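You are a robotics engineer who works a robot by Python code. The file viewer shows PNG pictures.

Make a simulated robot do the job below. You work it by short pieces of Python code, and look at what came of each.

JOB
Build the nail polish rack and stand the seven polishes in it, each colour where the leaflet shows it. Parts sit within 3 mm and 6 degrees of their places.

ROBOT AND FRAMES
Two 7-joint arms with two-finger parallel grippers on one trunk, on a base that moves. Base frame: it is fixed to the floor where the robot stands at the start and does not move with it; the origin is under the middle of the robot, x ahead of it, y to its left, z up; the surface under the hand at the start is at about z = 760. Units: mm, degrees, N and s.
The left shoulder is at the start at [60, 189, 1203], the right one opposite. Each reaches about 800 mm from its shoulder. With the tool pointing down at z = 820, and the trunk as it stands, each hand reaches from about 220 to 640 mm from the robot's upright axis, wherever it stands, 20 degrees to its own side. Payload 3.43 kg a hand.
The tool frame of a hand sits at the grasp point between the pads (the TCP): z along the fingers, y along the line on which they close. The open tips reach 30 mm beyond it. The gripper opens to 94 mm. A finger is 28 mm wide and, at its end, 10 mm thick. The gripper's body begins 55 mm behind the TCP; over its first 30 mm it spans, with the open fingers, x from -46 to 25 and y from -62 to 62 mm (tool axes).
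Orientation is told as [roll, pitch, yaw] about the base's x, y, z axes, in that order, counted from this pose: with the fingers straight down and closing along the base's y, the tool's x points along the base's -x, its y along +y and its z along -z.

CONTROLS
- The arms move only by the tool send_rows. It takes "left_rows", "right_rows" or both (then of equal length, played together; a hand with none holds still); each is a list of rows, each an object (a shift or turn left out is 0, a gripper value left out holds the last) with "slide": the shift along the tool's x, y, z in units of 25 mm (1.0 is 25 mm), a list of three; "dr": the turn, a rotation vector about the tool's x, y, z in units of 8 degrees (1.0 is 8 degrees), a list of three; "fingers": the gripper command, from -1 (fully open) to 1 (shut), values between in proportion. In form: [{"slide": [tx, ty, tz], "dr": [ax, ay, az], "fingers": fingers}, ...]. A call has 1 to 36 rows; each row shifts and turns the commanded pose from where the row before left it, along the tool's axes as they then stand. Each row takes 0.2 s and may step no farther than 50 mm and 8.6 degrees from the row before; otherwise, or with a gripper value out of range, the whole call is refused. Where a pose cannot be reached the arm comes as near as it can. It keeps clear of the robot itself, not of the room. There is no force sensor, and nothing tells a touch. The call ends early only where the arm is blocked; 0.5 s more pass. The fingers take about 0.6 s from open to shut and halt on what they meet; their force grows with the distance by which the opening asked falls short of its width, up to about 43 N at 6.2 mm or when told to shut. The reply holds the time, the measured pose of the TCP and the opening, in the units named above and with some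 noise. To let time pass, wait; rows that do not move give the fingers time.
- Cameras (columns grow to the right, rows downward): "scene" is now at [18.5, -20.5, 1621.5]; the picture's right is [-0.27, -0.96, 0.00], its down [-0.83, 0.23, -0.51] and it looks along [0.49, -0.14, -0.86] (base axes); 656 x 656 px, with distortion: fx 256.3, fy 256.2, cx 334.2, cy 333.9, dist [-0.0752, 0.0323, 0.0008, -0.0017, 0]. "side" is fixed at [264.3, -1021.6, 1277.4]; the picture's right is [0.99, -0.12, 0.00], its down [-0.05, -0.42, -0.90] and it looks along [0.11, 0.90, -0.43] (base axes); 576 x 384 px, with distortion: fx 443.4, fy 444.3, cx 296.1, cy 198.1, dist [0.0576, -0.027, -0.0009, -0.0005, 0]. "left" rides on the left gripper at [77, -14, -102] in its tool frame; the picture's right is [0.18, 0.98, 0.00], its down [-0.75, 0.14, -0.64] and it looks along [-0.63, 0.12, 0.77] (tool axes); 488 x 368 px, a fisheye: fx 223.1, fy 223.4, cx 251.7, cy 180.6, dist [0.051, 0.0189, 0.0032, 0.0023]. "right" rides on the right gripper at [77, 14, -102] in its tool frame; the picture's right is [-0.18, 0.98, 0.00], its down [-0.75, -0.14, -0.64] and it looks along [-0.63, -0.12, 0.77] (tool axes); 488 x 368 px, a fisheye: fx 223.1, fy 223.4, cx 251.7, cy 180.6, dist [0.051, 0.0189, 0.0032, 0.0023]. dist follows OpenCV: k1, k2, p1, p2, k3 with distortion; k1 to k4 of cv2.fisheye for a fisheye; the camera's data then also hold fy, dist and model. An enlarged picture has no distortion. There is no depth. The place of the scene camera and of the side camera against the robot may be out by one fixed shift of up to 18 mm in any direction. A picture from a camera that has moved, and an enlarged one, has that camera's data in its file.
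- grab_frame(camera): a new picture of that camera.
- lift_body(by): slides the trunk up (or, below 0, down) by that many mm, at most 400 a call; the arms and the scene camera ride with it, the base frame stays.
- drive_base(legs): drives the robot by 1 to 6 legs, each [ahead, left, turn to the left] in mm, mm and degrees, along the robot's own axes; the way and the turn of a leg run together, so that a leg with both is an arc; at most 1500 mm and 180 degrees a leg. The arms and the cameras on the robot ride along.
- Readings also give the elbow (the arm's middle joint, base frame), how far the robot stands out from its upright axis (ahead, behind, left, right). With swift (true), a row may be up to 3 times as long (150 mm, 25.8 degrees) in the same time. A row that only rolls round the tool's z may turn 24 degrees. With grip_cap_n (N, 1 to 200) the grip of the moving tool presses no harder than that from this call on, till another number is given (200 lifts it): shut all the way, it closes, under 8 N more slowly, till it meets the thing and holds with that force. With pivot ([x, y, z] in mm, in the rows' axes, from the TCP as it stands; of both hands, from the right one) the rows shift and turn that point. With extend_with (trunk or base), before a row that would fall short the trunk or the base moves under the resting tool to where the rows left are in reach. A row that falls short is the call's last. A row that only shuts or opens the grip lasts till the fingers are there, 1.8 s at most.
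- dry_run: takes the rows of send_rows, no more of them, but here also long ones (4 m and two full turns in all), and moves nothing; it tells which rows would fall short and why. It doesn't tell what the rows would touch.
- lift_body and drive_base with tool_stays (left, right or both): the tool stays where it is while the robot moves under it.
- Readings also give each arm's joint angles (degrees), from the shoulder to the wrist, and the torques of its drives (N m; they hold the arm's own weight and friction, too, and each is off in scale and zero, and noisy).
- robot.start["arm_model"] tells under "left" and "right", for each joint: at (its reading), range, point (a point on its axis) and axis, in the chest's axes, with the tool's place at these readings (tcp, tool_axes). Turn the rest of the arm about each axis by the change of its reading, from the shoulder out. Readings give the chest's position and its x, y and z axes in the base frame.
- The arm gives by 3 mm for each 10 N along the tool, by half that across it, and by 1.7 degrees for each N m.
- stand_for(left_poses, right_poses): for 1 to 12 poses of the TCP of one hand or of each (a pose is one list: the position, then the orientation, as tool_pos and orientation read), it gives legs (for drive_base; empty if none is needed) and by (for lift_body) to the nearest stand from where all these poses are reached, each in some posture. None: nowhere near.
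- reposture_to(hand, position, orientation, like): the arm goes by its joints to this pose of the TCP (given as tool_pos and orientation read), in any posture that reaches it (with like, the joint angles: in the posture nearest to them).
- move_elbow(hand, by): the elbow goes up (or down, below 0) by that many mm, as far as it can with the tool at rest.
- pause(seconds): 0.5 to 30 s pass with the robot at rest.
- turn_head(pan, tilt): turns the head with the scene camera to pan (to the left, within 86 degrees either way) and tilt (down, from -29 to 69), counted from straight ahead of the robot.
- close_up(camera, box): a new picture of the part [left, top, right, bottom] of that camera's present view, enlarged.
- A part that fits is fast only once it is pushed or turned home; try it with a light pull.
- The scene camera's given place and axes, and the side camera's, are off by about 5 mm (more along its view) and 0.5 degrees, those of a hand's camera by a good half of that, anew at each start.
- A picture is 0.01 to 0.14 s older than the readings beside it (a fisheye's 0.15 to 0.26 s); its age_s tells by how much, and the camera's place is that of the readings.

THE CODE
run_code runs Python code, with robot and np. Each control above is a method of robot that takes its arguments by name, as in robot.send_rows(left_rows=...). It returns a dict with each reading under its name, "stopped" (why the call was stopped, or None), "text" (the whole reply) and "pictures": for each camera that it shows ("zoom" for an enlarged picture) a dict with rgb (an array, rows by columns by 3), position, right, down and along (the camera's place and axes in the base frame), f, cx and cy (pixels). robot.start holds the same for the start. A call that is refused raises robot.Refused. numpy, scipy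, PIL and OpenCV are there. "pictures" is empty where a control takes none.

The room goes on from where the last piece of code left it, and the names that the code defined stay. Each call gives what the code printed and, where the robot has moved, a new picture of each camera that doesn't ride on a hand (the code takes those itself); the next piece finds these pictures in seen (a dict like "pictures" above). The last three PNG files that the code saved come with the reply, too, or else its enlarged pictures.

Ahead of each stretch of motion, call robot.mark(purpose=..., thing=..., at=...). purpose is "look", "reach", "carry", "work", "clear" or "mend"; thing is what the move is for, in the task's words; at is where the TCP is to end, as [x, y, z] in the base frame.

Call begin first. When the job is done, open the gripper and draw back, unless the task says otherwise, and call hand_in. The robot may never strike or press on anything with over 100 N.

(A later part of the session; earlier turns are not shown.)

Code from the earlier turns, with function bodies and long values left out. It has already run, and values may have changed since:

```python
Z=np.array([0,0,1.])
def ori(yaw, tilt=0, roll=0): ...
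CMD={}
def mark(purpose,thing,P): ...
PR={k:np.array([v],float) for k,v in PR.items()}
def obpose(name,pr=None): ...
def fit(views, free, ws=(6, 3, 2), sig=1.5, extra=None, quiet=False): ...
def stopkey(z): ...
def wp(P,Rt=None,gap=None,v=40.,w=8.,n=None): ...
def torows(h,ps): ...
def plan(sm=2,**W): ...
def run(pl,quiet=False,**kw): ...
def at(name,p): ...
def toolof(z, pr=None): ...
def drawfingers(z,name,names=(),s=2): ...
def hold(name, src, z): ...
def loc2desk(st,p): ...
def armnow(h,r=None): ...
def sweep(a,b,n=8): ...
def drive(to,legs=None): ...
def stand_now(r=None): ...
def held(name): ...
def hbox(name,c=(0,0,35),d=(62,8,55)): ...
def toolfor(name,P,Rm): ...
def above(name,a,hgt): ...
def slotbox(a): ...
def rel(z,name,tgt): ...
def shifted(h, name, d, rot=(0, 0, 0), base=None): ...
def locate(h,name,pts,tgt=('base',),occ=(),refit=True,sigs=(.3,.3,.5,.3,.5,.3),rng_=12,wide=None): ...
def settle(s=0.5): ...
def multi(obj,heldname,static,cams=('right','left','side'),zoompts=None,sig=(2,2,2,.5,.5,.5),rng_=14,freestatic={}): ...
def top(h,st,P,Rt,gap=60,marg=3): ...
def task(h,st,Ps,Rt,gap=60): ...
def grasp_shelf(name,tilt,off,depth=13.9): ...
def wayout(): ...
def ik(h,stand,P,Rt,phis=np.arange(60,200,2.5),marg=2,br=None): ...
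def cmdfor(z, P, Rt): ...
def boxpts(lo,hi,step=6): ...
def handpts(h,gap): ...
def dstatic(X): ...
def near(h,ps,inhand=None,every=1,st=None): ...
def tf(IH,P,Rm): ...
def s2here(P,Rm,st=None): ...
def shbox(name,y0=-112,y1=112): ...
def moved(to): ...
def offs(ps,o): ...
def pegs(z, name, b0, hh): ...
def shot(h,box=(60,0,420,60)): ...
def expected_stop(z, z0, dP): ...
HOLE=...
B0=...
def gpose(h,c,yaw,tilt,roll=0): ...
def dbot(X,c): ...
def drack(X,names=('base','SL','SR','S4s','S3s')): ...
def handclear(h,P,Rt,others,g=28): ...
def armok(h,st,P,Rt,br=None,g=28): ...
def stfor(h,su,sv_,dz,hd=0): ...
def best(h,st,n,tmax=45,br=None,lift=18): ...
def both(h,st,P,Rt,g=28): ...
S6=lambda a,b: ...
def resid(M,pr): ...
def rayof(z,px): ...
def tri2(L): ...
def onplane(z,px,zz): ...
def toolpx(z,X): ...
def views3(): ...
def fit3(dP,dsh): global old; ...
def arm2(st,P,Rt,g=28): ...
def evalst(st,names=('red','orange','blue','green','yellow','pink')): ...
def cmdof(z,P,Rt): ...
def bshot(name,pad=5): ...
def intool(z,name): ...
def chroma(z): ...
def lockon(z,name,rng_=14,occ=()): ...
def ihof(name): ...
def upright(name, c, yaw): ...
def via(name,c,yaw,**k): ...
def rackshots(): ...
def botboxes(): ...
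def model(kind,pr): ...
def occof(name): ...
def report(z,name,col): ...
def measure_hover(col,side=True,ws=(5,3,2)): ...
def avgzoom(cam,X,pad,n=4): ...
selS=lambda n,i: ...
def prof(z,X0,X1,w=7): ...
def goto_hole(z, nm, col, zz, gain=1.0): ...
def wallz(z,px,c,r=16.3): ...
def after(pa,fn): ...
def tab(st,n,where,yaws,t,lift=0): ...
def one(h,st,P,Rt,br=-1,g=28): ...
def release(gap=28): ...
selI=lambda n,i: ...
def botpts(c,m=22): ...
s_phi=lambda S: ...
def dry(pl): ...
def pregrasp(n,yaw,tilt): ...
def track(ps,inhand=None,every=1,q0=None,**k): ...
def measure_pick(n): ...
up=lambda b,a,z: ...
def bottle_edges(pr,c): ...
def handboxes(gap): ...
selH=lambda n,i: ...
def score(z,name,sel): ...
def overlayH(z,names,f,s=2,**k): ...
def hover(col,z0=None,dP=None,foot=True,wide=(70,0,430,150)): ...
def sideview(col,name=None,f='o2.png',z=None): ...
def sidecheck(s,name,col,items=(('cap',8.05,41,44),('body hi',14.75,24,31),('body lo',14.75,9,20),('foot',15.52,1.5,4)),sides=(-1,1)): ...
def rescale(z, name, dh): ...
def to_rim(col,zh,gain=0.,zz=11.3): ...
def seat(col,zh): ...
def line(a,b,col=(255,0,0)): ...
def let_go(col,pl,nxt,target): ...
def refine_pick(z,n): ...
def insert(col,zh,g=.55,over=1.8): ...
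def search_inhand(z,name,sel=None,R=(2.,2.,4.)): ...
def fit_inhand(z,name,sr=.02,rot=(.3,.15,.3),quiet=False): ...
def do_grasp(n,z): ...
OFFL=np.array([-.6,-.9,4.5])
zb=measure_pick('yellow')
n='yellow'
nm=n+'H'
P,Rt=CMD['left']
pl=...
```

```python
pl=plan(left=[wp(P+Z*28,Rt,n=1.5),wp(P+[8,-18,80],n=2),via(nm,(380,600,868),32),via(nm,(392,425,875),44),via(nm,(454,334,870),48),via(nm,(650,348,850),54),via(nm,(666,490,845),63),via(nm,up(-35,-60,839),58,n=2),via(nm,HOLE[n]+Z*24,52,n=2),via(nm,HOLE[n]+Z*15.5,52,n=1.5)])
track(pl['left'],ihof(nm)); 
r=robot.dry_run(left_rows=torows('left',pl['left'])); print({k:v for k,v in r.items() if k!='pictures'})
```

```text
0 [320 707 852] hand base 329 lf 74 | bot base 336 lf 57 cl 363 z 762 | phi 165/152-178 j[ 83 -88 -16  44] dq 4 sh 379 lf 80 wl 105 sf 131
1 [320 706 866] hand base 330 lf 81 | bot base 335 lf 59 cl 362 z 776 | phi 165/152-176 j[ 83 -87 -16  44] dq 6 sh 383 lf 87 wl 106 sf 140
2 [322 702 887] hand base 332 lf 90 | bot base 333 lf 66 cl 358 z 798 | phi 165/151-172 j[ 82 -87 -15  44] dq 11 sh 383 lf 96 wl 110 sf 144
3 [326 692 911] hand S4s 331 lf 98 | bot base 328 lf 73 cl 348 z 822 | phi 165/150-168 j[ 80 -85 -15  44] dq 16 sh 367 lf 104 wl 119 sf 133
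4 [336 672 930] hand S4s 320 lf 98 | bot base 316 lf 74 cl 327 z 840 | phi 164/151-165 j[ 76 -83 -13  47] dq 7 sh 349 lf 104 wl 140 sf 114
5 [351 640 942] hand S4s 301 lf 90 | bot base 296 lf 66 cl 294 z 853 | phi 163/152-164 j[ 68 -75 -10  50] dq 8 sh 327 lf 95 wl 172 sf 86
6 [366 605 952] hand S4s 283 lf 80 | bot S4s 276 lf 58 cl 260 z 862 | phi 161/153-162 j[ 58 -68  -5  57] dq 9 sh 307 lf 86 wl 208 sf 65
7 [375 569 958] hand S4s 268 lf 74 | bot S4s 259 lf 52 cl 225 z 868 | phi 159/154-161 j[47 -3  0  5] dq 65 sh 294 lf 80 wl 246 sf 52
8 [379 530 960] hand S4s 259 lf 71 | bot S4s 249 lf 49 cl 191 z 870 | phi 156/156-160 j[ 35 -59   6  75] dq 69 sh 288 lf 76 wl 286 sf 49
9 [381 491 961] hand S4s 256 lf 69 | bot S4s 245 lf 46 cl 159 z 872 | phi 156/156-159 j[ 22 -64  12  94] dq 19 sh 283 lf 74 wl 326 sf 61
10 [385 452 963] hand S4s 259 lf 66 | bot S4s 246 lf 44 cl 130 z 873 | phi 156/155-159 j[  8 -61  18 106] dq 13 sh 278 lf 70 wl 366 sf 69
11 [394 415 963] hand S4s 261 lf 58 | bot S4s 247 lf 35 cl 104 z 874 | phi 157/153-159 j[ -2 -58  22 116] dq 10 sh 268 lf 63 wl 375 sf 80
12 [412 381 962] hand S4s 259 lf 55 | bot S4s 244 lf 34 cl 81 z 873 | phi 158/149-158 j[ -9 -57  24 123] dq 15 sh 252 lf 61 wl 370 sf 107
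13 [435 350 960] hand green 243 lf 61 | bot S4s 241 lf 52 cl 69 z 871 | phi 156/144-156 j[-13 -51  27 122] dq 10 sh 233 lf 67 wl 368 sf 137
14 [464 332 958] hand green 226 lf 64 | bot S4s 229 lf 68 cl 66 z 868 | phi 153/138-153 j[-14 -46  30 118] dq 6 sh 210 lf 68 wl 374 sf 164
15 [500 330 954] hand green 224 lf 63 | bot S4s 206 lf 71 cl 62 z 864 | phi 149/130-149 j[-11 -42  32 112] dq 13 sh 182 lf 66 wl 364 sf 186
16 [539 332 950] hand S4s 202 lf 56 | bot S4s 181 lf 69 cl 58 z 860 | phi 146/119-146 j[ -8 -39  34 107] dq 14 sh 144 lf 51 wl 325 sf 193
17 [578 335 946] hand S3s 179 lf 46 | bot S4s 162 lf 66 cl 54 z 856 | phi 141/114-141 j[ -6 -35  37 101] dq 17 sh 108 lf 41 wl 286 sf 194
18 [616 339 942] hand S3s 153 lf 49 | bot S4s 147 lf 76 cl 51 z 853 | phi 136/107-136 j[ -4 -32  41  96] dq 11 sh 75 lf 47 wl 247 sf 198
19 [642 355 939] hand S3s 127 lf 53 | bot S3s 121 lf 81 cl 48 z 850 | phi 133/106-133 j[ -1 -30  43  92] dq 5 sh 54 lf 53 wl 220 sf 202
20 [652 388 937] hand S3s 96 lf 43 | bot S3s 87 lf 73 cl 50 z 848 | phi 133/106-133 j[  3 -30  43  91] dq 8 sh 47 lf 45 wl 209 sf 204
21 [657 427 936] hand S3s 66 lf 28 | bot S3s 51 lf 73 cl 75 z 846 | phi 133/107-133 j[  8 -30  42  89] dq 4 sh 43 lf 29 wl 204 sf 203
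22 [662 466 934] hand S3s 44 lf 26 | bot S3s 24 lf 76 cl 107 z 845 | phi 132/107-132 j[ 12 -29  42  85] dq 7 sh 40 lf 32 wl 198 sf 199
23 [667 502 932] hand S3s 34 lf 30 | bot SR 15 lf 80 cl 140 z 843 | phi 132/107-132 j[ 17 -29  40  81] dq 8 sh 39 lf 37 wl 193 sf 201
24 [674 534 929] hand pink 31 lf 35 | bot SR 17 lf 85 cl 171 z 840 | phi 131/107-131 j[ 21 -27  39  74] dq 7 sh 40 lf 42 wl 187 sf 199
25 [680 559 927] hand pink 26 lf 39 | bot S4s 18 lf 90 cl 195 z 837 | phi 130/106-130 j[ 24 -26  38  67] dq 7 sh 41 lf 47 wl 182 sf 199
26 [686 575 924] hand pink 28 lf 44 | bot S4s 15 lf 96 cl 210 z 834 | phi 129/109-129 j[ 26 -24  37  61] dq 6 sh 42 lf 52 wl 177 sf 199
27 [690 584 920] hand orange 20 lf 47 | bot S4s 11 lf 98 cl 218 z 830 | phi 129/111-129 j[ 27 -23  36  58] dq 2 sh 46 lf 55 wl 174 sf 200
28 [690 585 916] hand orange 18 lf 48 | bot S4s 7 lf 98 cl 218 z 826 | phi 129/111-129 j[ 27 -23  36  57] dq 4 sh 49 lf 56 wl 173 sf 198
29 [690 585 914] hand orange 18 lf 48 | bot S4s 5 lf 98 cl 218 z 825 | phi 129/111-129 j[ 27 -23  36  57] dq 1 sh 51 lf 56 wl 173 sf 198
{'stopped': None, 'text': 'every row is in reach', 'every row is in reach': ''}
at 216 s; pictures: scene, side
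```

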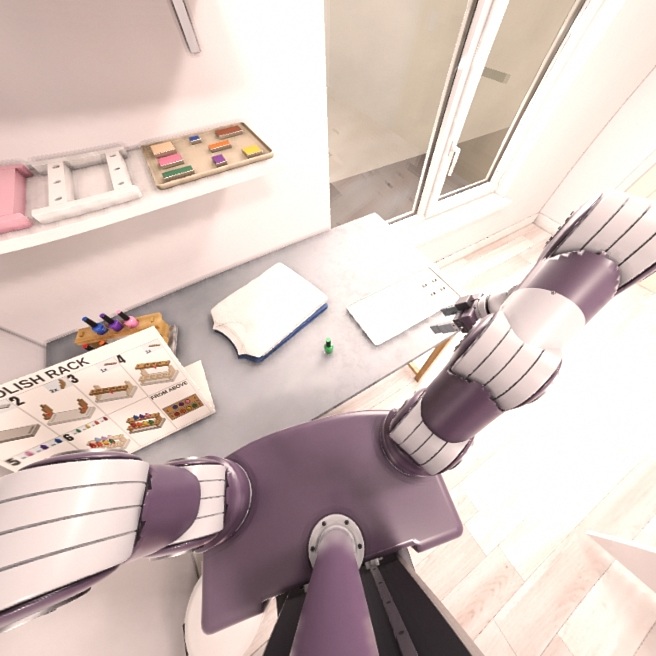

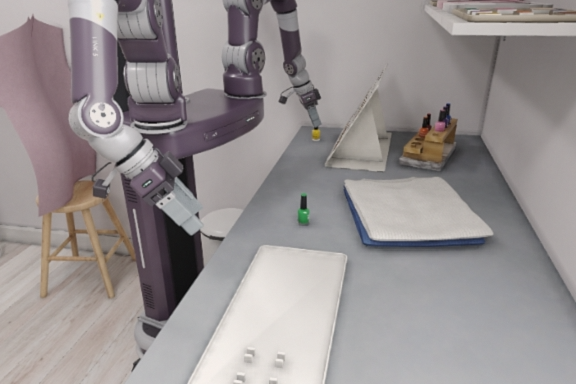

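```python
pl=plan(left=[wp(P+Z*28,Rt,n=1.5),wp(P+[8,-18,80],n=2),via(nm,(383,600,868),32),via(nm,(395,427,875),44),via(nm,(455,334,870),48),via(nm,(650,348,850),54),via(nm,(666,490,845),63),via(nm,up(-35,-60,839),58,n=2),via(nm,HOLE[n]+Z*24,52,n=2),via(nm,HOLE[n]+Z*15.5,52,n=1.5)])
t_=robot.dry_run(left_rows=torows('left',pl['left']))['text']; print(t_); assert t_=='every row is in reach'
mark('carry',n+' polish',upright(nm,HOLE[n],52)[0]+OFFL)
r=run(pl); assert not r['stopped']; settle()
zh=hover(n); s_=sideview(n,nm,z=zh); sidecheck(s_,'bw',n)
```

```text
every row is in reach
t 223.4 stopped None stand [  41.7  256.6  -15.  -112.9]
  left [689.2 585.4 911.4] gap 14.0 j [27.1, 49.3, 8.5, 71.9, -23.0, 35.5, 57.2] phi 129.7  err [-0.8  0.6 -2.7] rot [-0.    0.26 -0.07]
  right [ 249.  -239.9  925. ] gap 63.0 j [60.7, 28.2, 15.0, 111.4, -127.3, -45.4, 35.9] phi 154.6  err [1.5 1.9 0.4] rot [-0.04  0.09  0.  ]
["left joints allow a turn about the tool's z of: [230.0, -110.0]"]
med res [('le', 'base', 236, 0.28), ('le', 'SL', 5, 0.51), ('le', 'SR', 37, 0.19), ('le', 'S4s', 218, 0.44), ('le', 'S3s', 141, 0.43), ('le', 'S4s', 223, 0.29)]
ob.yellowH [23.63  2.56 81.29 -0.06 -0.01  0.02] +- [0.1  0.09 0.32 0.21 0.14 0.29]
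med res [('le', 'yellowH', 128, 0.25), ('le', 'yellowH', 22, 0.5)]
yellowH foot - hole floor (b,a,z) [-0.44 -0.7  16.33] lean [-0.04  0.05]
cmd - tool [ 0.1  -0.51  3.86]
cap -1 [146 147 147 146 148 147 132  97  65  49  42]
cap 1 [16 16 17 18 21 28 44 54 39 19 13]
body hi -1 [131 131 131 131 131 143 165 171 163 155 149]
body hi 1 [ 98  99 102 103 105 112 109  84  62  60  63]
body lo -1 [ 90  90  91  91  89  96 125 156 164 159 152]
body lo 1 [ 92  92  98 113 122 101  66  53  59  61  57]
foot -1 [103 104 105 104 117 150 171 166 155 149 144]
foot 1 [142 151 151 150 152 125  72  36  42  83 124]
at 224 s; pictures: scene, side, o1.png, o2.png
```

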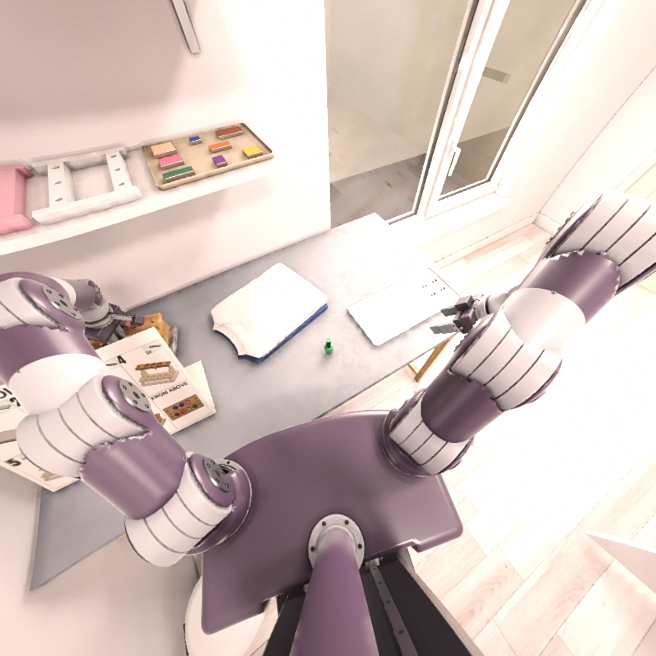

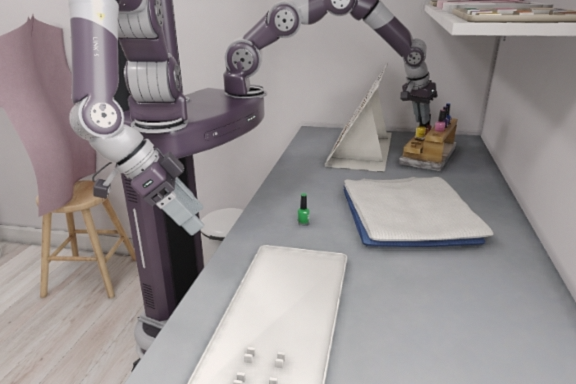

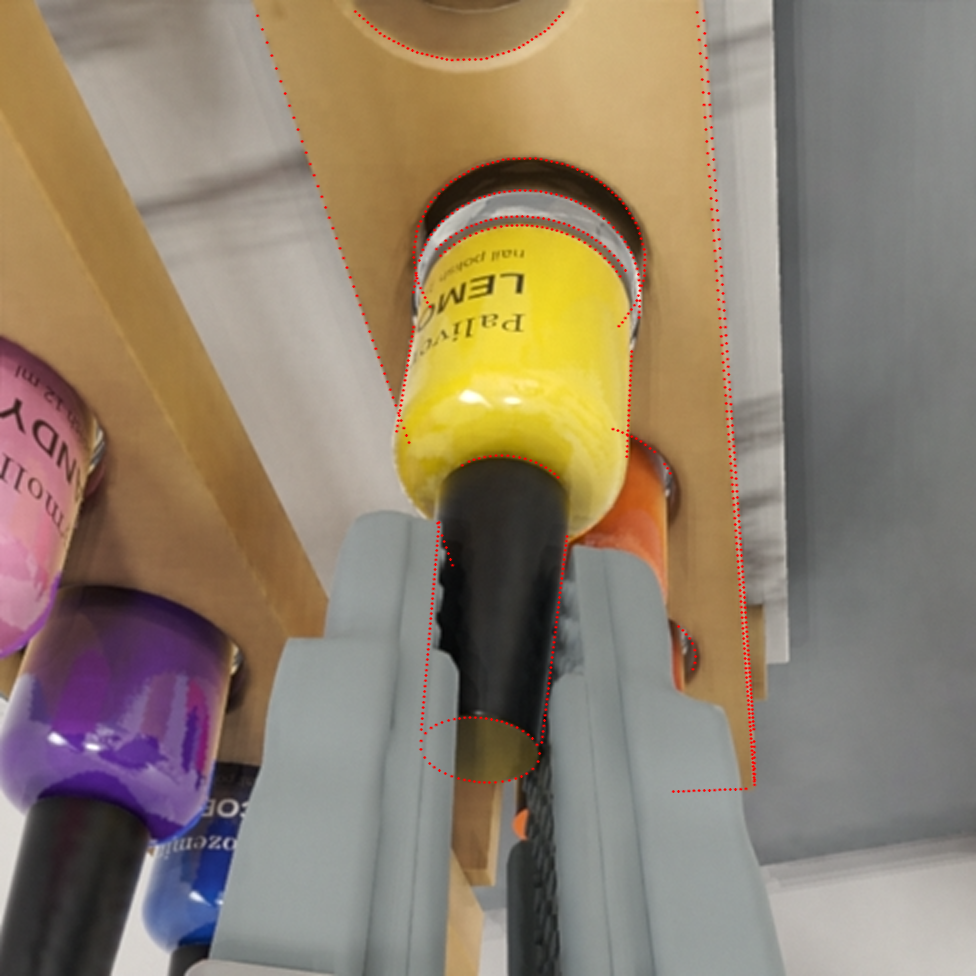

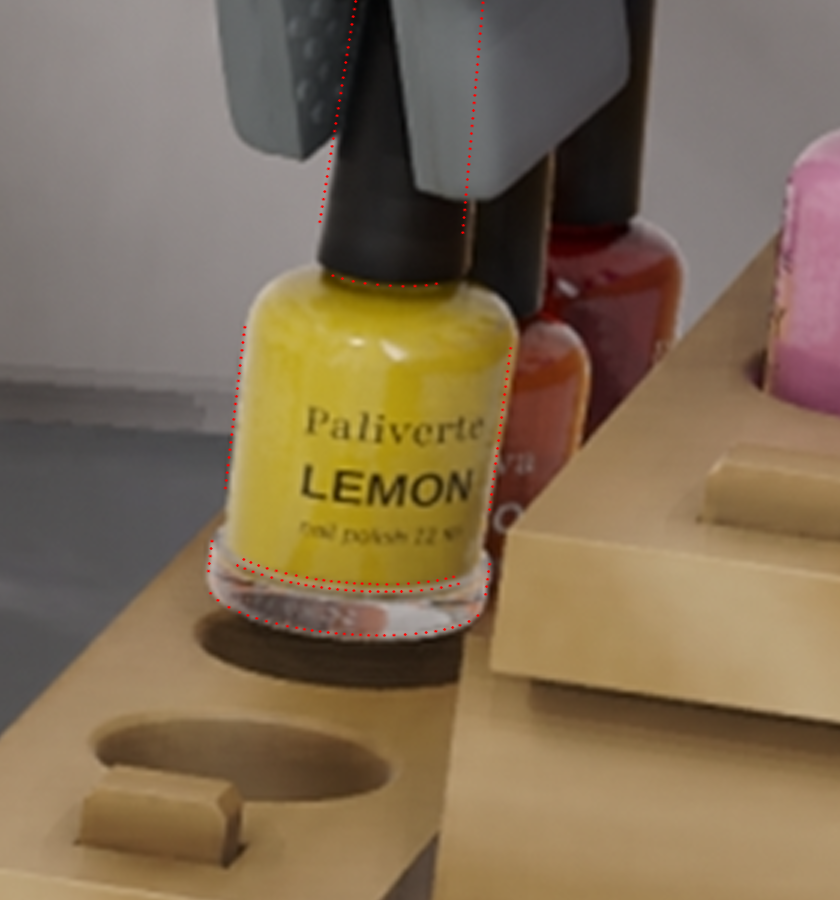

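```python
dP=insert(n,zh,g=.7); zh=hover(n,zh,dP,foot=False); s_=sideview(n,nm,z=zh)
```

```text
["left joints allow a turn about the tool's z of: [230.0, -110.0]"]
t 225.3 stopped None stand [  39.8  256.9  -15.  -111.7]
  left [690.3 586.1 895.3] gap 14.0 j [27.1, 50.9, 9.3, 71.2, -24.2, 33.8, 58.6] phi 131.4  err [-0.2  0.9 -0.7] rot [-0.04  0.05  0.06]
  right [ 247.9 -242.   925.4] gap 63.0 j [60.7, 28.2, 15.0, 111.3, -127.3, -45.4, 36.0] phi 154.5  err [ 0.4 -0.2  0.8] rot [-0.04  0.09 -0.1 ]
med res [('le', 'base', 234, 0.27), ('le', 'SL', 5, 1.51), ('le', 'SR', 48, 0.33), ('le', 'S4s', 214, 0.56), ('le', 'S3s', 137, 0.43), ('le', 'S4s', 220, 0.26)]
ob.yellowH [23.52  2.52 81.3  -0.06 -0.11  0.03] +- [0.27 0.16 0.38 0.32 0.33 0.39]
med res [('le', 'yellowH', 48, 0.47)]
yellowH foot - hole floor (b,a,z) [-0.08 -0.14  0.13] lean [-0.19 -0.19]
cmd - tool [ 0.36 -0.35  1.99]
at 225 s; pictures: scene, side, o1.png, o2.png
```

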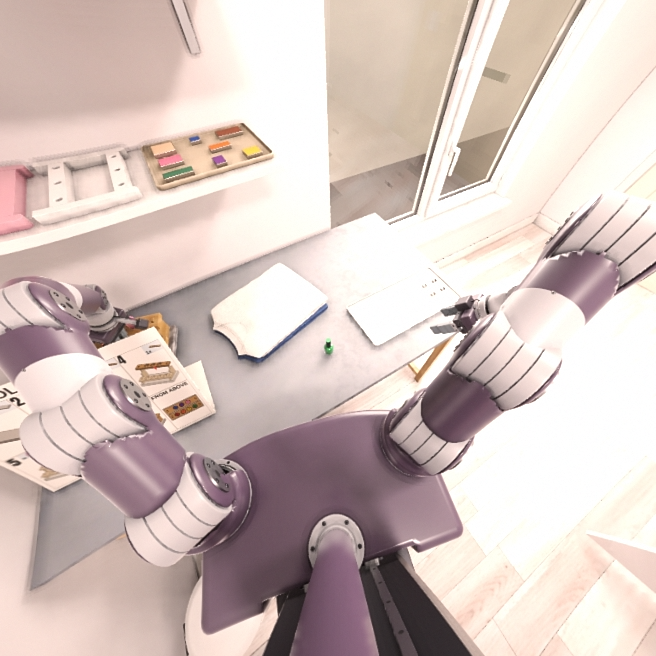

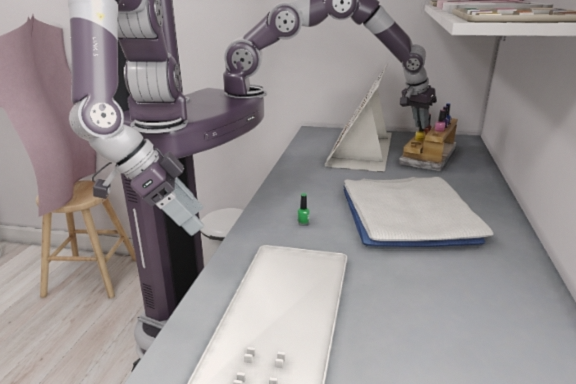

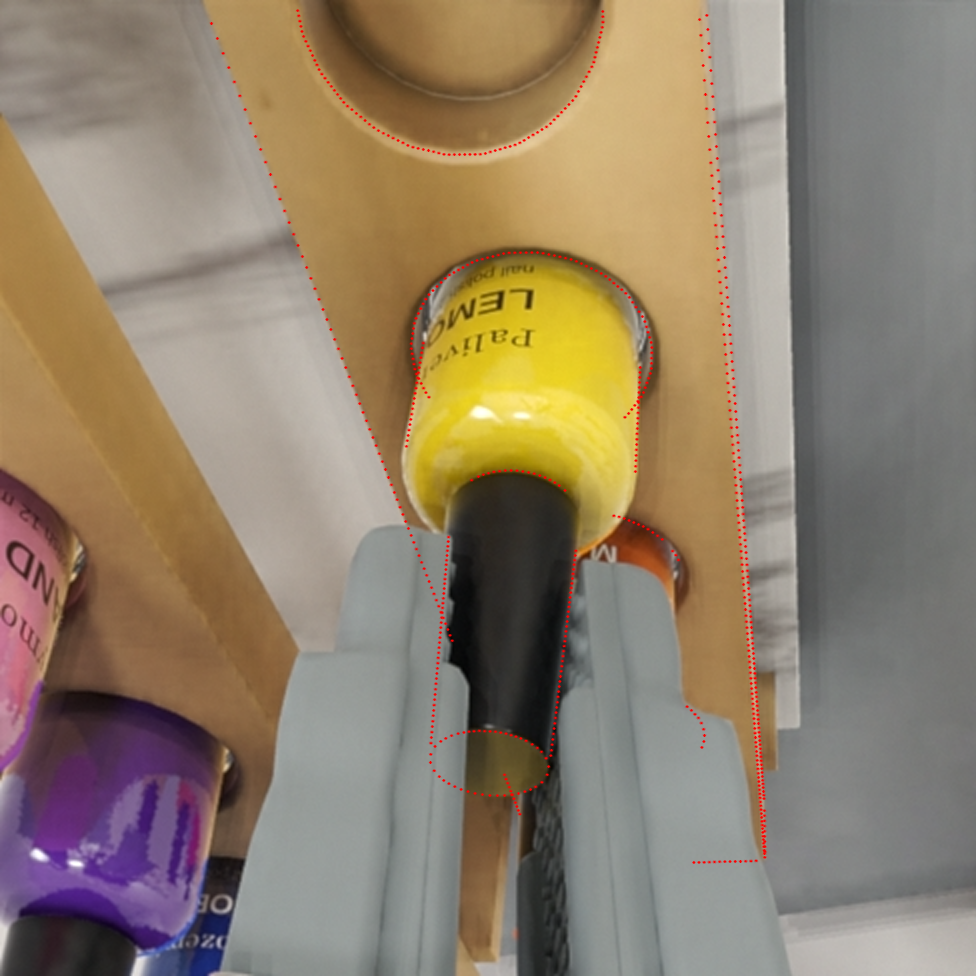

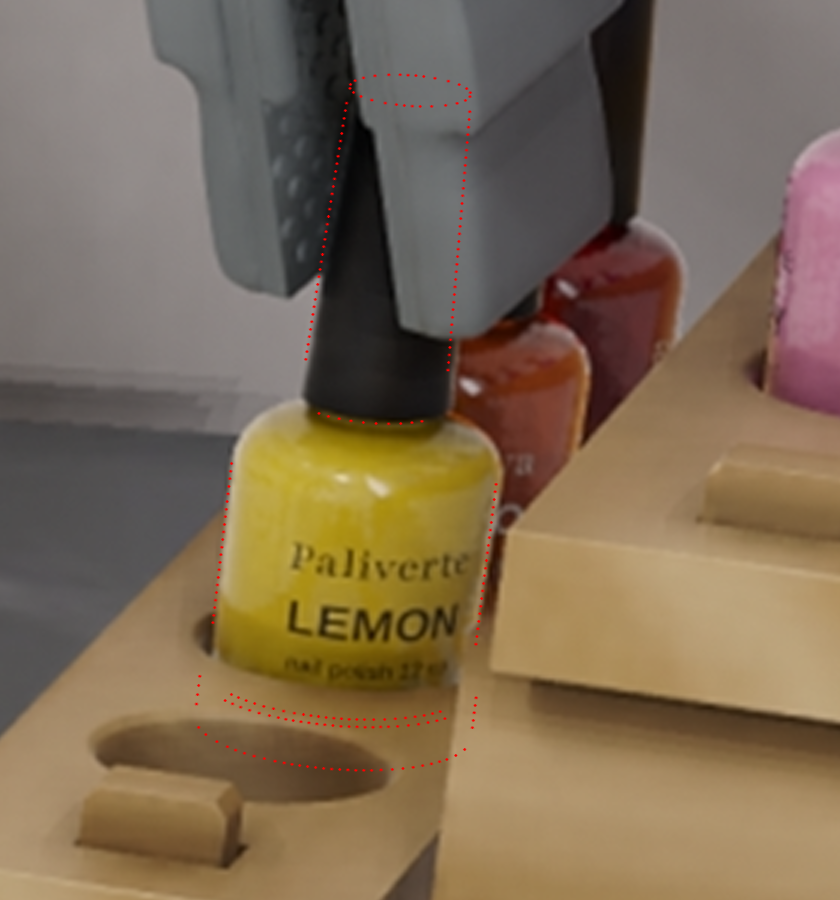

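```python
seat('yellow',zh); P,Rt=CMD['left']
Pp,Rp=pregrasp('green',14,22); print(B0,Pp)
pl=after(release(25),lambda:plan(left=[wp(P-Rt[:,2]*24+Z*9,n=2.5),wp((675,548,934),ori(57,22),gap=28,n=1.5),wp((667,490,934),ori(61,22),gap=32),wp((658,365,932),ori(52,22)),wp((520,200,930),ori(34,22),gap=36),wp(Pp+[22,22,30],ori(17,22)),wp(Pp,Rp,n=2)]))
track(pl['left']); dry(pl)
```

```text
{'green': array([402.23,  52.06, 760.  ])} [387.2   45.56 890.51]
0 [690 585 896] hand yellow 0 lf 50 | phi 132/111-132 j[ 27 -25  33  59] dq 8 sh 65 lf 55 wl 173 sf 200
1 [690 585 899] hand yellow 1 lf 49 | phi 132/111-132 j[ 27 -25  33  59] dq 3 sh 62 lf 55 wl 174 sf 200
2 [688 583 908] hand yellow 2 lf 47 | phi 131/111-131 j[ 27 -24  34  59] dq 5 sh 57 lf 54 wl 175 sf 199
3 [686 579 920] hand yellow 3 lf 44 | phi 130/111-130 j[ 26 -24  35  59] dq 2 sh 47 lf 52 wl 178 sf 197
4 [682 569 928] hand yellow 13 lf 40 | phi 130/107-130 j[ 25 -25  36  62] dq 3 sh 40 lf 48 wl 181 sf 198
5 [676 547 933] hand pink 24 lf 36 | phi 131/107-131 j[ 22 -28  38  70] dq 7 sh 37 lf 43 wl 185 sf 199
6 [671 515 934] hand S3s 33 lf 33 | phi 132/107-132 j[ 18 -30  39  78] dq 7 sh 38 lf 39 wl 190 sf 200
7 [666 477 934] hand S3s 39 lf 30 | phi 133/107-133 j[ 13 -31  40  83] dq 5 sh 40 lf 36 wl 194 sf 202
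8 [663 438 933] hand S3s 56 lf 27 | phi 133/107-133 j[  9 -31  41  86] dq 11 sh 43 lf 34 wl 198 sf 201
9 [660 400 933] hand S3s 81 lf 42 | phi 133/107-133 j[  5 -31  42  87] dq 4 sh 47 lf 42 wl 202 sf 202
10 [651 364 932] hand S3s 111 lf 54 | phi 134/108-134 j[  0 -31  41  89] dq 4 sh 56 lf 56 wl 213 sf 202
11 [631 332 932] hand S3s 145 lf 62 | phi 136/108-137 j[ -4 -33  40  92] dq 4 sh 73 lf 61 wl 234 sf 198
12 [606 303 931] hand S3s 181 lf 77 | phi 138/109-139 j[ -8 -34  39  95] dq 5 sh 96 lf 75 wl 261 sf 191
13 [581 273 931] hand green 198 lf 102 | phi 140/113-142 j[-13 -35  38  98] dq 4 sh 120 lf 98 wl 288 sf 187
14 [556 243 931] hand green 171 lf 129 | phi 142/116-143 j[-18 -37  37 101] dq 4 sh 145 lf 126 wl 314 sf 186
15 [531 214 930] hand green 150 lf 158 | phi 143/117-144 j[-23 -37  37 104] dq 5 sh 171 lf 156 wl 341 sf 184
16 [507 184 929] hand green 136 lf 188 | phi 144/118-145 j[-29 -38  36 106] dq 5 sh 197 lf 187 wl 368 sf 183
17 [482 154 927] hand green 124 lf 219 | phi 145/118-145 j[-34 -38  36 109] dq 5 sh 224 lf 218 wl 386 sf 185
18 [457 125 925] hand green 88 lf 250 | phi 145/118-145 j[-39 -38  37 110] dq 5 sh 250 lf 250 wl 386 sf 170
19 [432  95 922] hand green 59 lf 282 | phi 145/117-145 j[-44 -38  37 110] dq 8 sh 273 lf 283 wl 386 sf 148
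20 [412  71 917] hand green 43 lf 308 | phi 145/117-145 j[-48 -38  37 111] dq 6 sh 295 lf 309 wl 386 sf 133
21 [398  56 905] hand green 31 lf 323 | phi 145/117-145 j[-51 -37  38 112] dq 14 sh 315 lf 313 wl 386 sf 124
22 [390  48 894] hand green 25 lf 331 | phi 146/118-146 j[-52 -38  37 113] dq 1 sh 327 lf 313 wl 386 sf 121
23 [387  46 891] hand green 22 lf 333 | phi 147/118-147 j[-52 -39  36 114] dq 9 sh 331 lf 313 wl 386 sf 119
24 rows: every row is in reach
at 225 s; pictures: scene, side
```

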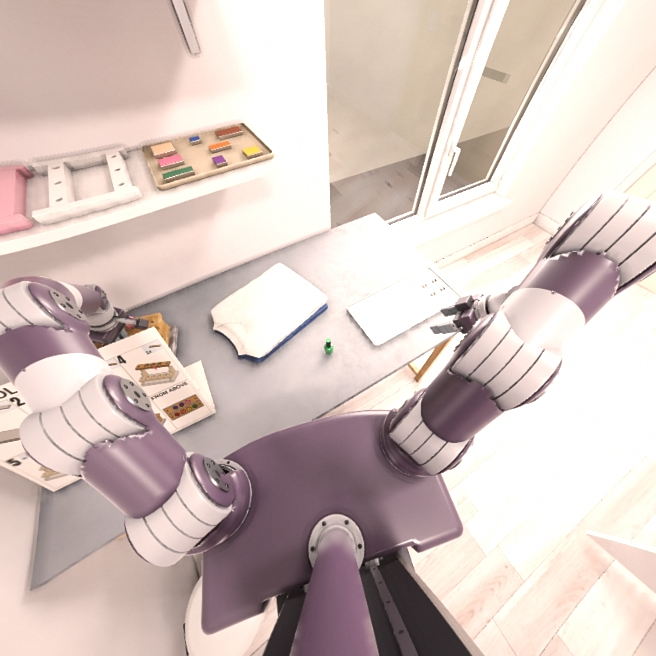

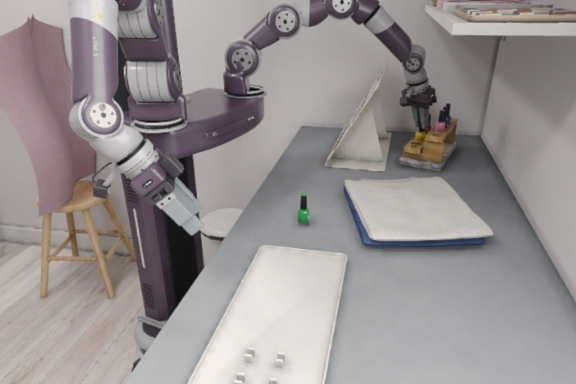

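```python
let_go('yellow',pl,'green',gpose('left',B0['green'],14,22)[0]+OFFL)
n='green'; zb=measure_pick(n); refine_pick(zb,n); print(obpose(n)[0]-B0[n])
s_=sideview('yellow','yellow')
```

```text
["left joints allow a turn about the tool's z of: [230.0, -110.0]"]
t 232.0 stopped None stand [  40.5  255.3  -15.  -110.9]
  left [387.3  46.2 892.4] gap 35.7 j [-52.4, 35.3, 20.5, 89.1, -37.4, 37.5, 111.9] phi 144.9  err [0.1 0.7 1.9] rot [-0.09 -0.02 -0.06]
  right [ 246.9 -240.8  924.3] gap 63.0 j [60.6, 26.5, 18.6, 109.4, -127.3, -45.4, 36.1] phi 154.5  err [-0.6  0.9 -0.3] rot [-0.07 -0.03  0.04]
["left joints allow a turn about the tool's z of: [280.0, -60.0]"]
ob.green [404.6   52.96 759.54   0.06  -0.04   0.  ] +- [0.35 0.17 0.57 0.15 0.22 0.  ]
med res [('le', 'green', 128, 0.6)]
green scale 1.02 [404.6   52.96 759.54] vs guess [ 2.37  0.9  -0.46] tool-cmd [-1.13 -1.27  1.04]
ob.green [403.68  52.61 760.34   0.06  -0.05   0.  ] +- [0.27 0.14 0.43 0.12 0.17 0.  ]
med res [('le', 'green', 146, 0.43)]
0.994 [403.68  52.61 760.34]
[1.45 0.55 0.34]
at 233 s; pictures: scene, side, o1.png, o2.png
```

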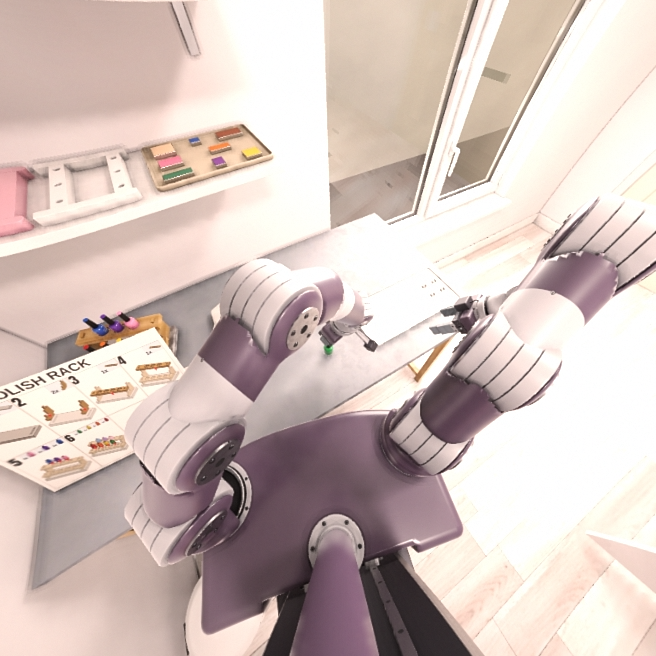

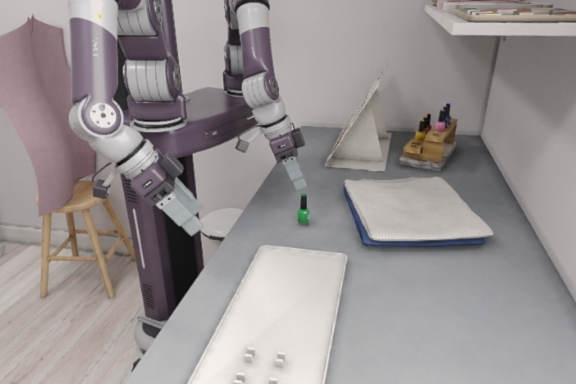

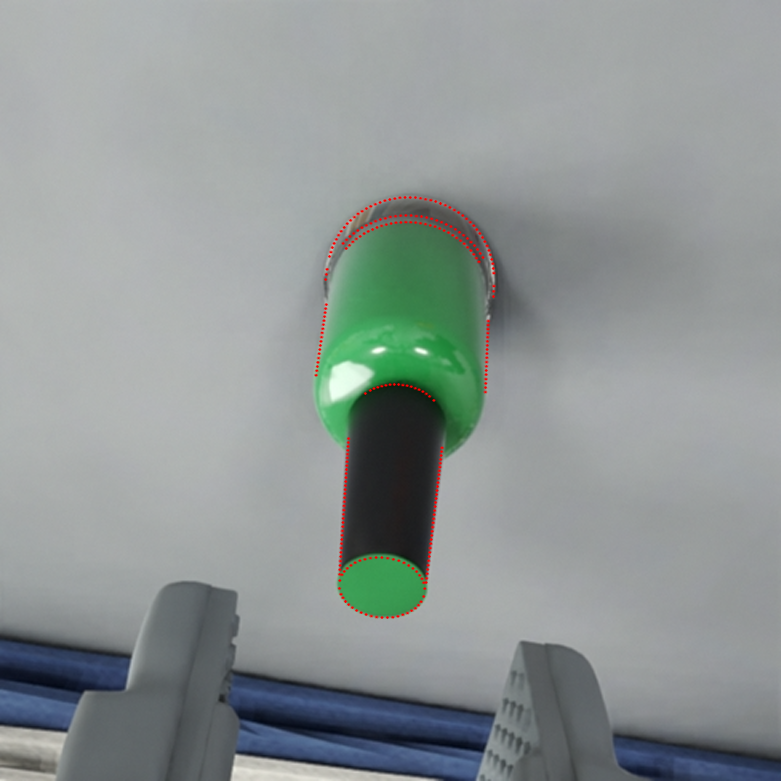

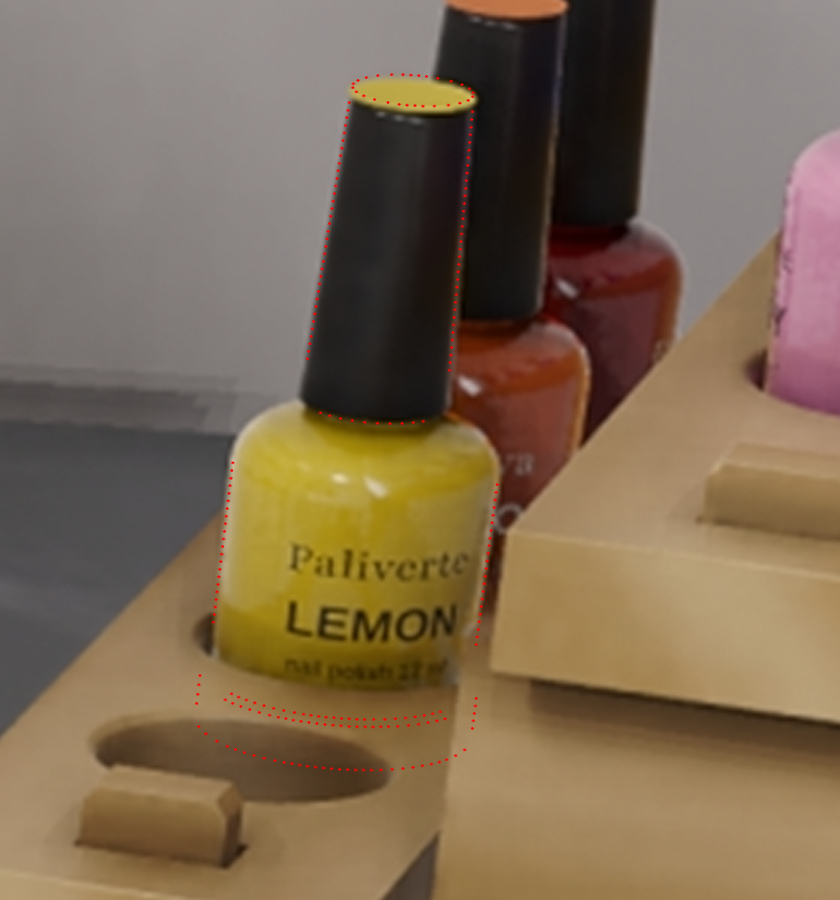

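```python
zg=do_grasp('green',zb)
nm=n+'H'; P,Rt=CMD['left']
pl=plan(left=[wp(P+Z*30,Rt,n=1.5),wp(P+[14,18,80],n=2),via(nm,(520,215,858),34),via(nm,(660,365,850),52),via(nm,(666,480,846),62),via(nm,(675,526,843),61,n=2),via(nm,HOLE[n]+Z*29,60,n=1.5),via(nm,HOLE[n]+Z*15.5,60,n=2)])
track(pl['left'],ihof(nm)); dry(pl)
```

```text
t 235.0 stopped None stand [  40.5  255.9  -15.  -116.8]
  left [398.5  51.3 843.5] gap 13.8 j [-50.6, 39.7, 23.1, 86.7, -41.4, 33.1, 115.3] phi 149.5  err [0.1 1.  0.6] rot [-0.3   0.44  0.1 ]
  right [ 246.9 -240.9  924.3] gap 63.0 j [60.6, 25.5, 18.5, 109.4, -128.2, -46.1, 37.4] phi 153.4  err [-0.6  0.9 -0.3] rot [-0.04  0.09  0.  ]
["left joints allow a turn about the tool's z of: [290.0, -60.0]"]
greenH in hand [24.6   2.07 80.21] [ -2.49  21.75 -13.79]
ob.greenH [23.83  1.28 80.78  0.03 -0.   -0.01] +- [0.12 0.1  0.36 0.22 0.14 0.29]
med res [('le', 'greenH', 117, 0.49), ('le', 'greenH', 19, 0.3)]
[-0.75  0.4   0.8 ]
cap in tool [-0.62  1.89 19.51] [-0.37  0.01 -0.93]
0 [398  50 848] hand S4s 476 lf 320 | bot base 488 lf 353 cl 42 z 759 | phi 150/123-151 j[-51 -42  33 116] dq 8 sh 336 lf 310 wl 387 sf 125
1 [399  51 863] hand S4s 478 lf 321 | bot base 488 lf 353 cl 42 z 774 | phi 149/121-150 j[-51 -41  34 115] dq 5 sh 330 lf 310 wl 387 sf 125
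2 [402  55 884] hand S4s 478 lf 319 | bot base 483 lf 349 cl 39 z 795 | phi 147/119-147 j[-50 -40  35 112] dq 2 sh 319 lf 310 wl 387 sf 125
3 [409  64 907] hand S4s 472 lf 312 | bot base 473 lf 340 cl 36 z 818 | phi 145/117-145 j[-49 -38  36 109] dq 3 sh 305 lf 310 wl 387 sf 127
4 [423  83 923] hand S4s 451 lf 294 | bot base 451 lf 320 cl 37 z 834 | phi 144/117-144 j[-46 -37  37 107] dq 2 sh 283 lf 295 wl 387 sf 136
5 [444 112 930] hand S4s 417 lf 265 | bot base 417 lf 291 cl 39 z 841 | phi 144/117-144 j[-41 -37  37 107] dq 4 sh 259 lf 265 wl 387 sf 154
6 [467 143 935] hand S4s 381 lf 232 | bot S4s 379 lf 259 cl 45 z 847 | phi 144/117-144 j[-36 -37  37 106] dq 5 sh 235 lf 232 wl 387 sf 175
7 [489 174 941] hand S4s 346 lf 201 | bot S4s 342 lf 227 cl 50 z 852 | phi 144/117-144 j[-31 -37  37 106] dq 9 sh 211 lf 200 wl 387 sf 189
8 [513 205 944] hand S4s 311 lf 170 | bot S4s 305 lf 197 cl 53 z 855 | phi 143/116-143 j[-26 -37  37 104] dq 5 sh 184 lf 168 wl 360 sf 189
9 [539 234 945] hand S3s 277 lf 140 | bot S4s 269 lf 168 cl 54 z 856 | phi 142/115-142 j[-21 -36  37 101] dq 5 sh 156 lf 137 wl 332 sf 192
10 [565 262 943] hand S3s 240 lf 112 | bot S4s 234 lf 139 cl 53 z 855 | phi 140/112-140 j[-15 -35  38  98] dq 9 sh 129 lf 109 wl 303 sf 192
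11 [592 290 942] hand S3s 203 lf 87 | bot S4s 199 lf 114 cl 51 z 853 | phi 138/109-138 j[-11 -33  39  95] dq 4 sh 102 lf 84 wl 275 sf 194
12 [619 318 940] hand S3s 167 lf 68 | bot S3s 165 lf 96 cl 50 z 852 | phi 136/107-136 j[ -6 -32  41  92] dq 7 sh 77 lf 66 wl 246 sf 200
13 [643 347 939] hand S3s 132 lf 60 | bot S3s 128 lf 87 cl 48 z 850 | phi 133/106-133 j[ -2 -30  43  89] dq 8 sh 55 lf 60 wl 220 sf 202
14 [656 381 938] hand S3s 99 lf 51 | bot S3s 92 lf 80 cl 49 z 849 | phi 132/106-132 j[  2 -30  44  88] dq 4 sh 45 lf 52 wl 205 sf 204
15 [660 419 936] hand S3s 70 lf 35 | bot S3s 56 lf 77 cl 69 z 847 | phi 132/106-132 j[  7 -30  43  87] dq 4 sh 41 lf 35 wl 200 sf 203
16 [663 456 935] hand S3s 47 lf 28 | bot S3s 27 lf 77 cl 99 z 846 | phi 132/106-132 j[ 11 -30  43  86] dq 4 sh 39 lf 35 wl 196 sf 202
17 [666 485 933] hand S3s 37 lf 32 | bot SR 16 lf 80 cl 126 z 845 | phi 131/106-131 j[ 14 -29  43  83] dq 7 sh 37 lf 38 wl 192 sf 199
18 [671 508 932] hand S3s 33 lf 35 | bot SR 14 lf 83 cl 146 z 843 | phi 131/106-131 j[ 17 -29  42  80] dq 7 sh 37 lf 41 wl 188 sf 201
19 [675 526 929] hand S3s 32 lf 38 | bot SR 15 lf 86 cl 163 z 841 | phi 130/106-130 j[ 19 -28  42  76] dq 7 sh 38 lf 45 wl 184 sf 199
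20 [677 536 926] hand pink 26 lf 41 | bot SR 17 lf 88 cl 173 z 837 | phi 130/106-130 j[ 20 -28  41  75] dq 1 sh 41 lf 47 wl 182 sf 199
21 [678 540 920] hand yellow 21 lf 42 | bot S4s 12 lf 87 cl 175 z 831 | phi 131/107-131 j[ 21 -28  40  75] dq 8 sh 46 lf 49 wl 181 sf 201
22 [678 540 915] hand yellow 20 lf 42 | bot S4s 7 lf 86 cl 175 z 826 | phi 131/108-131 j[ 21 -28  40  75] dq 10 sh 50 lf 49 wl 181 sf 199
23 [678 540 913] hand yellow 20 lf 42 | bot S4s 5 lf 86 cl 174 z 825 | phi 131/108-131 j[ 21 -28  40  75] dq 2 sh 52 lf 49 wl 181 sf 198
24 rows: every row is in reach
at 235 s; pictures: scene, side, o1.png
```

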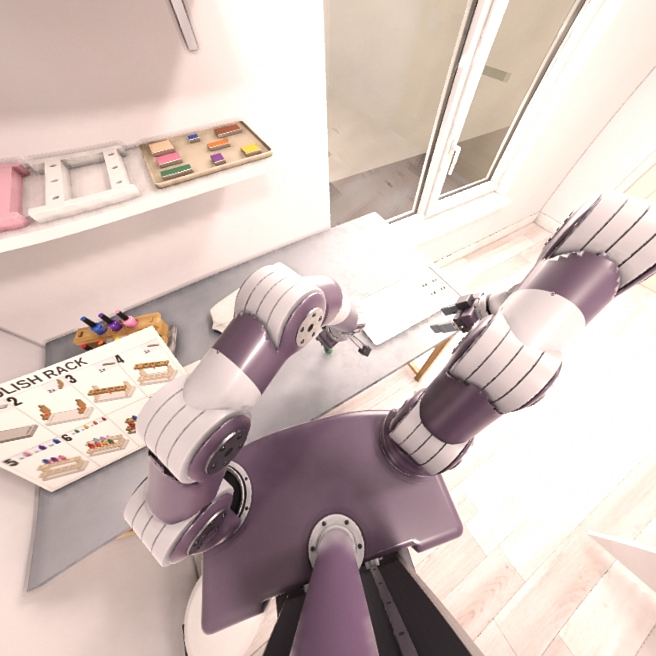

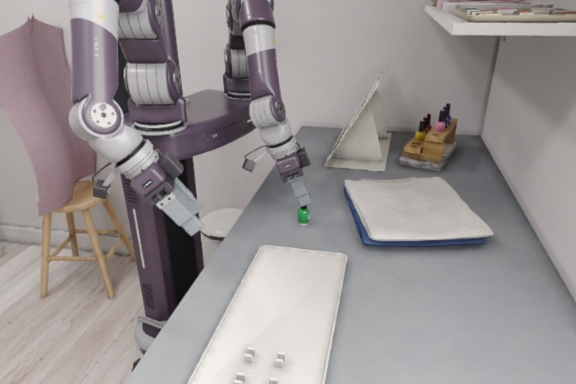

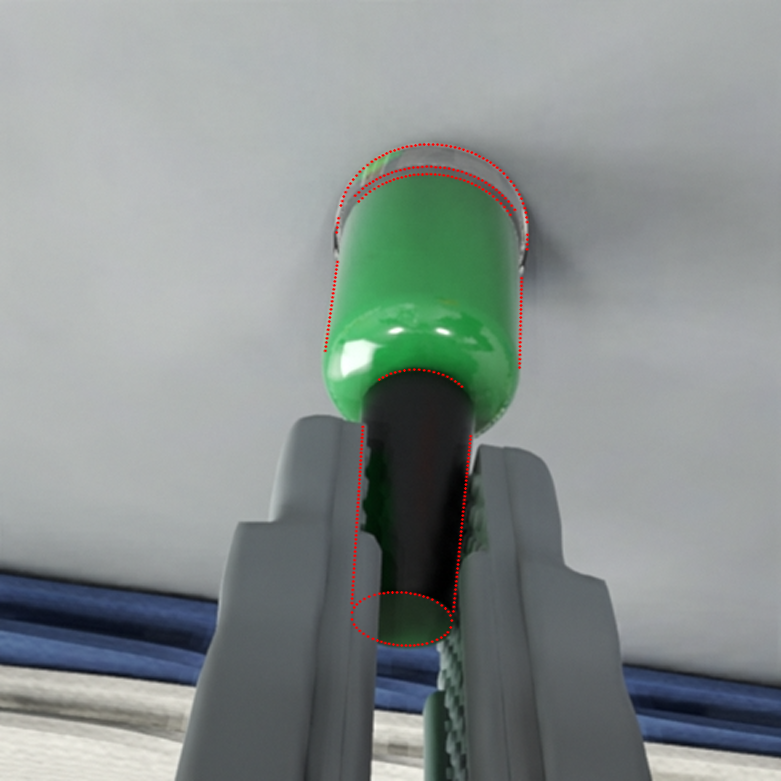

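```python
mark('carry',n+' polish',upright(nm,HOLE[n],60)[0]+OFFL)
r=run(pl); assert not r['stopped']; settle()
zh=hover(n); s_=sideview(n,nm,z=zh); sidecheck(s_,'bw',n)
```

```text
t 241.1 stopped None stand [  41.   256.1  -15.  -115.8]
  left [677.6 540.5 910.9] gap 13.8 j [21.0, 45.3, 13.3, 71.7, -27.4, 40.7, 73.8] phi 130.3  err [-0.8  0.5 -2.5] rot [-0.33  0.35  0.24]
  right [ 247.1 -240.2  924.6] gap 63.0 j [60.7, 25.6, 18.4, 109.3, -128.3, -46.2, 37.3] phi 153.3  err [-0.4  1.5  0. ] rot [-0.04  0.09  0.  ]
["left joints allow a turn about the tool's z of: [240.0, -100.0]"]
med res [('le', 'base', 109, 0.43), ('le', 'SR', 37, 0.2), ('le', 'S4s', 78, 0.32), ('le', 'S3s', 84, 0.53), ('le', 'S4s', 130, 0.18)]
ob.greenH [24.3   1.08 79.52  0.09 -0.01 -0.04] +- [0.1  0.08 0.31 0.22 0.14 0.29]
med res [('le', 'greenH', 126, 0.2), ('le', 'greenH', 19, 0.2)]
greenH foot - hole floor (b,a,z) [-0.33 -2.61 16.91] lean [0.29 0.55]
cmd - tool [-0.6   0.04  4.03]
cap -1 [132 132 134 136 124  94  64  50  44  40  38]
cap 1 [18 20 22 31 50 54 33 12  7  9 10]
body hi -1 [ 82  82  80  86 118 150 153 141 131 124 119]
body hi 1 [ 79  85  91 101 115 112  93  81  82  83  84]
body lo -1 [ 89  89  89  86  90 113 143 151 142 131 121]
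body lo 1 [ 69  82 104 123 113  78  55  53  52  50  52]
foot -1 [111 111 111 112 127 157 174 169 160 154 148]
foot 1 [139 146 145 145 149 122  70  38  37  40  40]
at 242 s; pictures: scene, side, o1.png, o2.png
```

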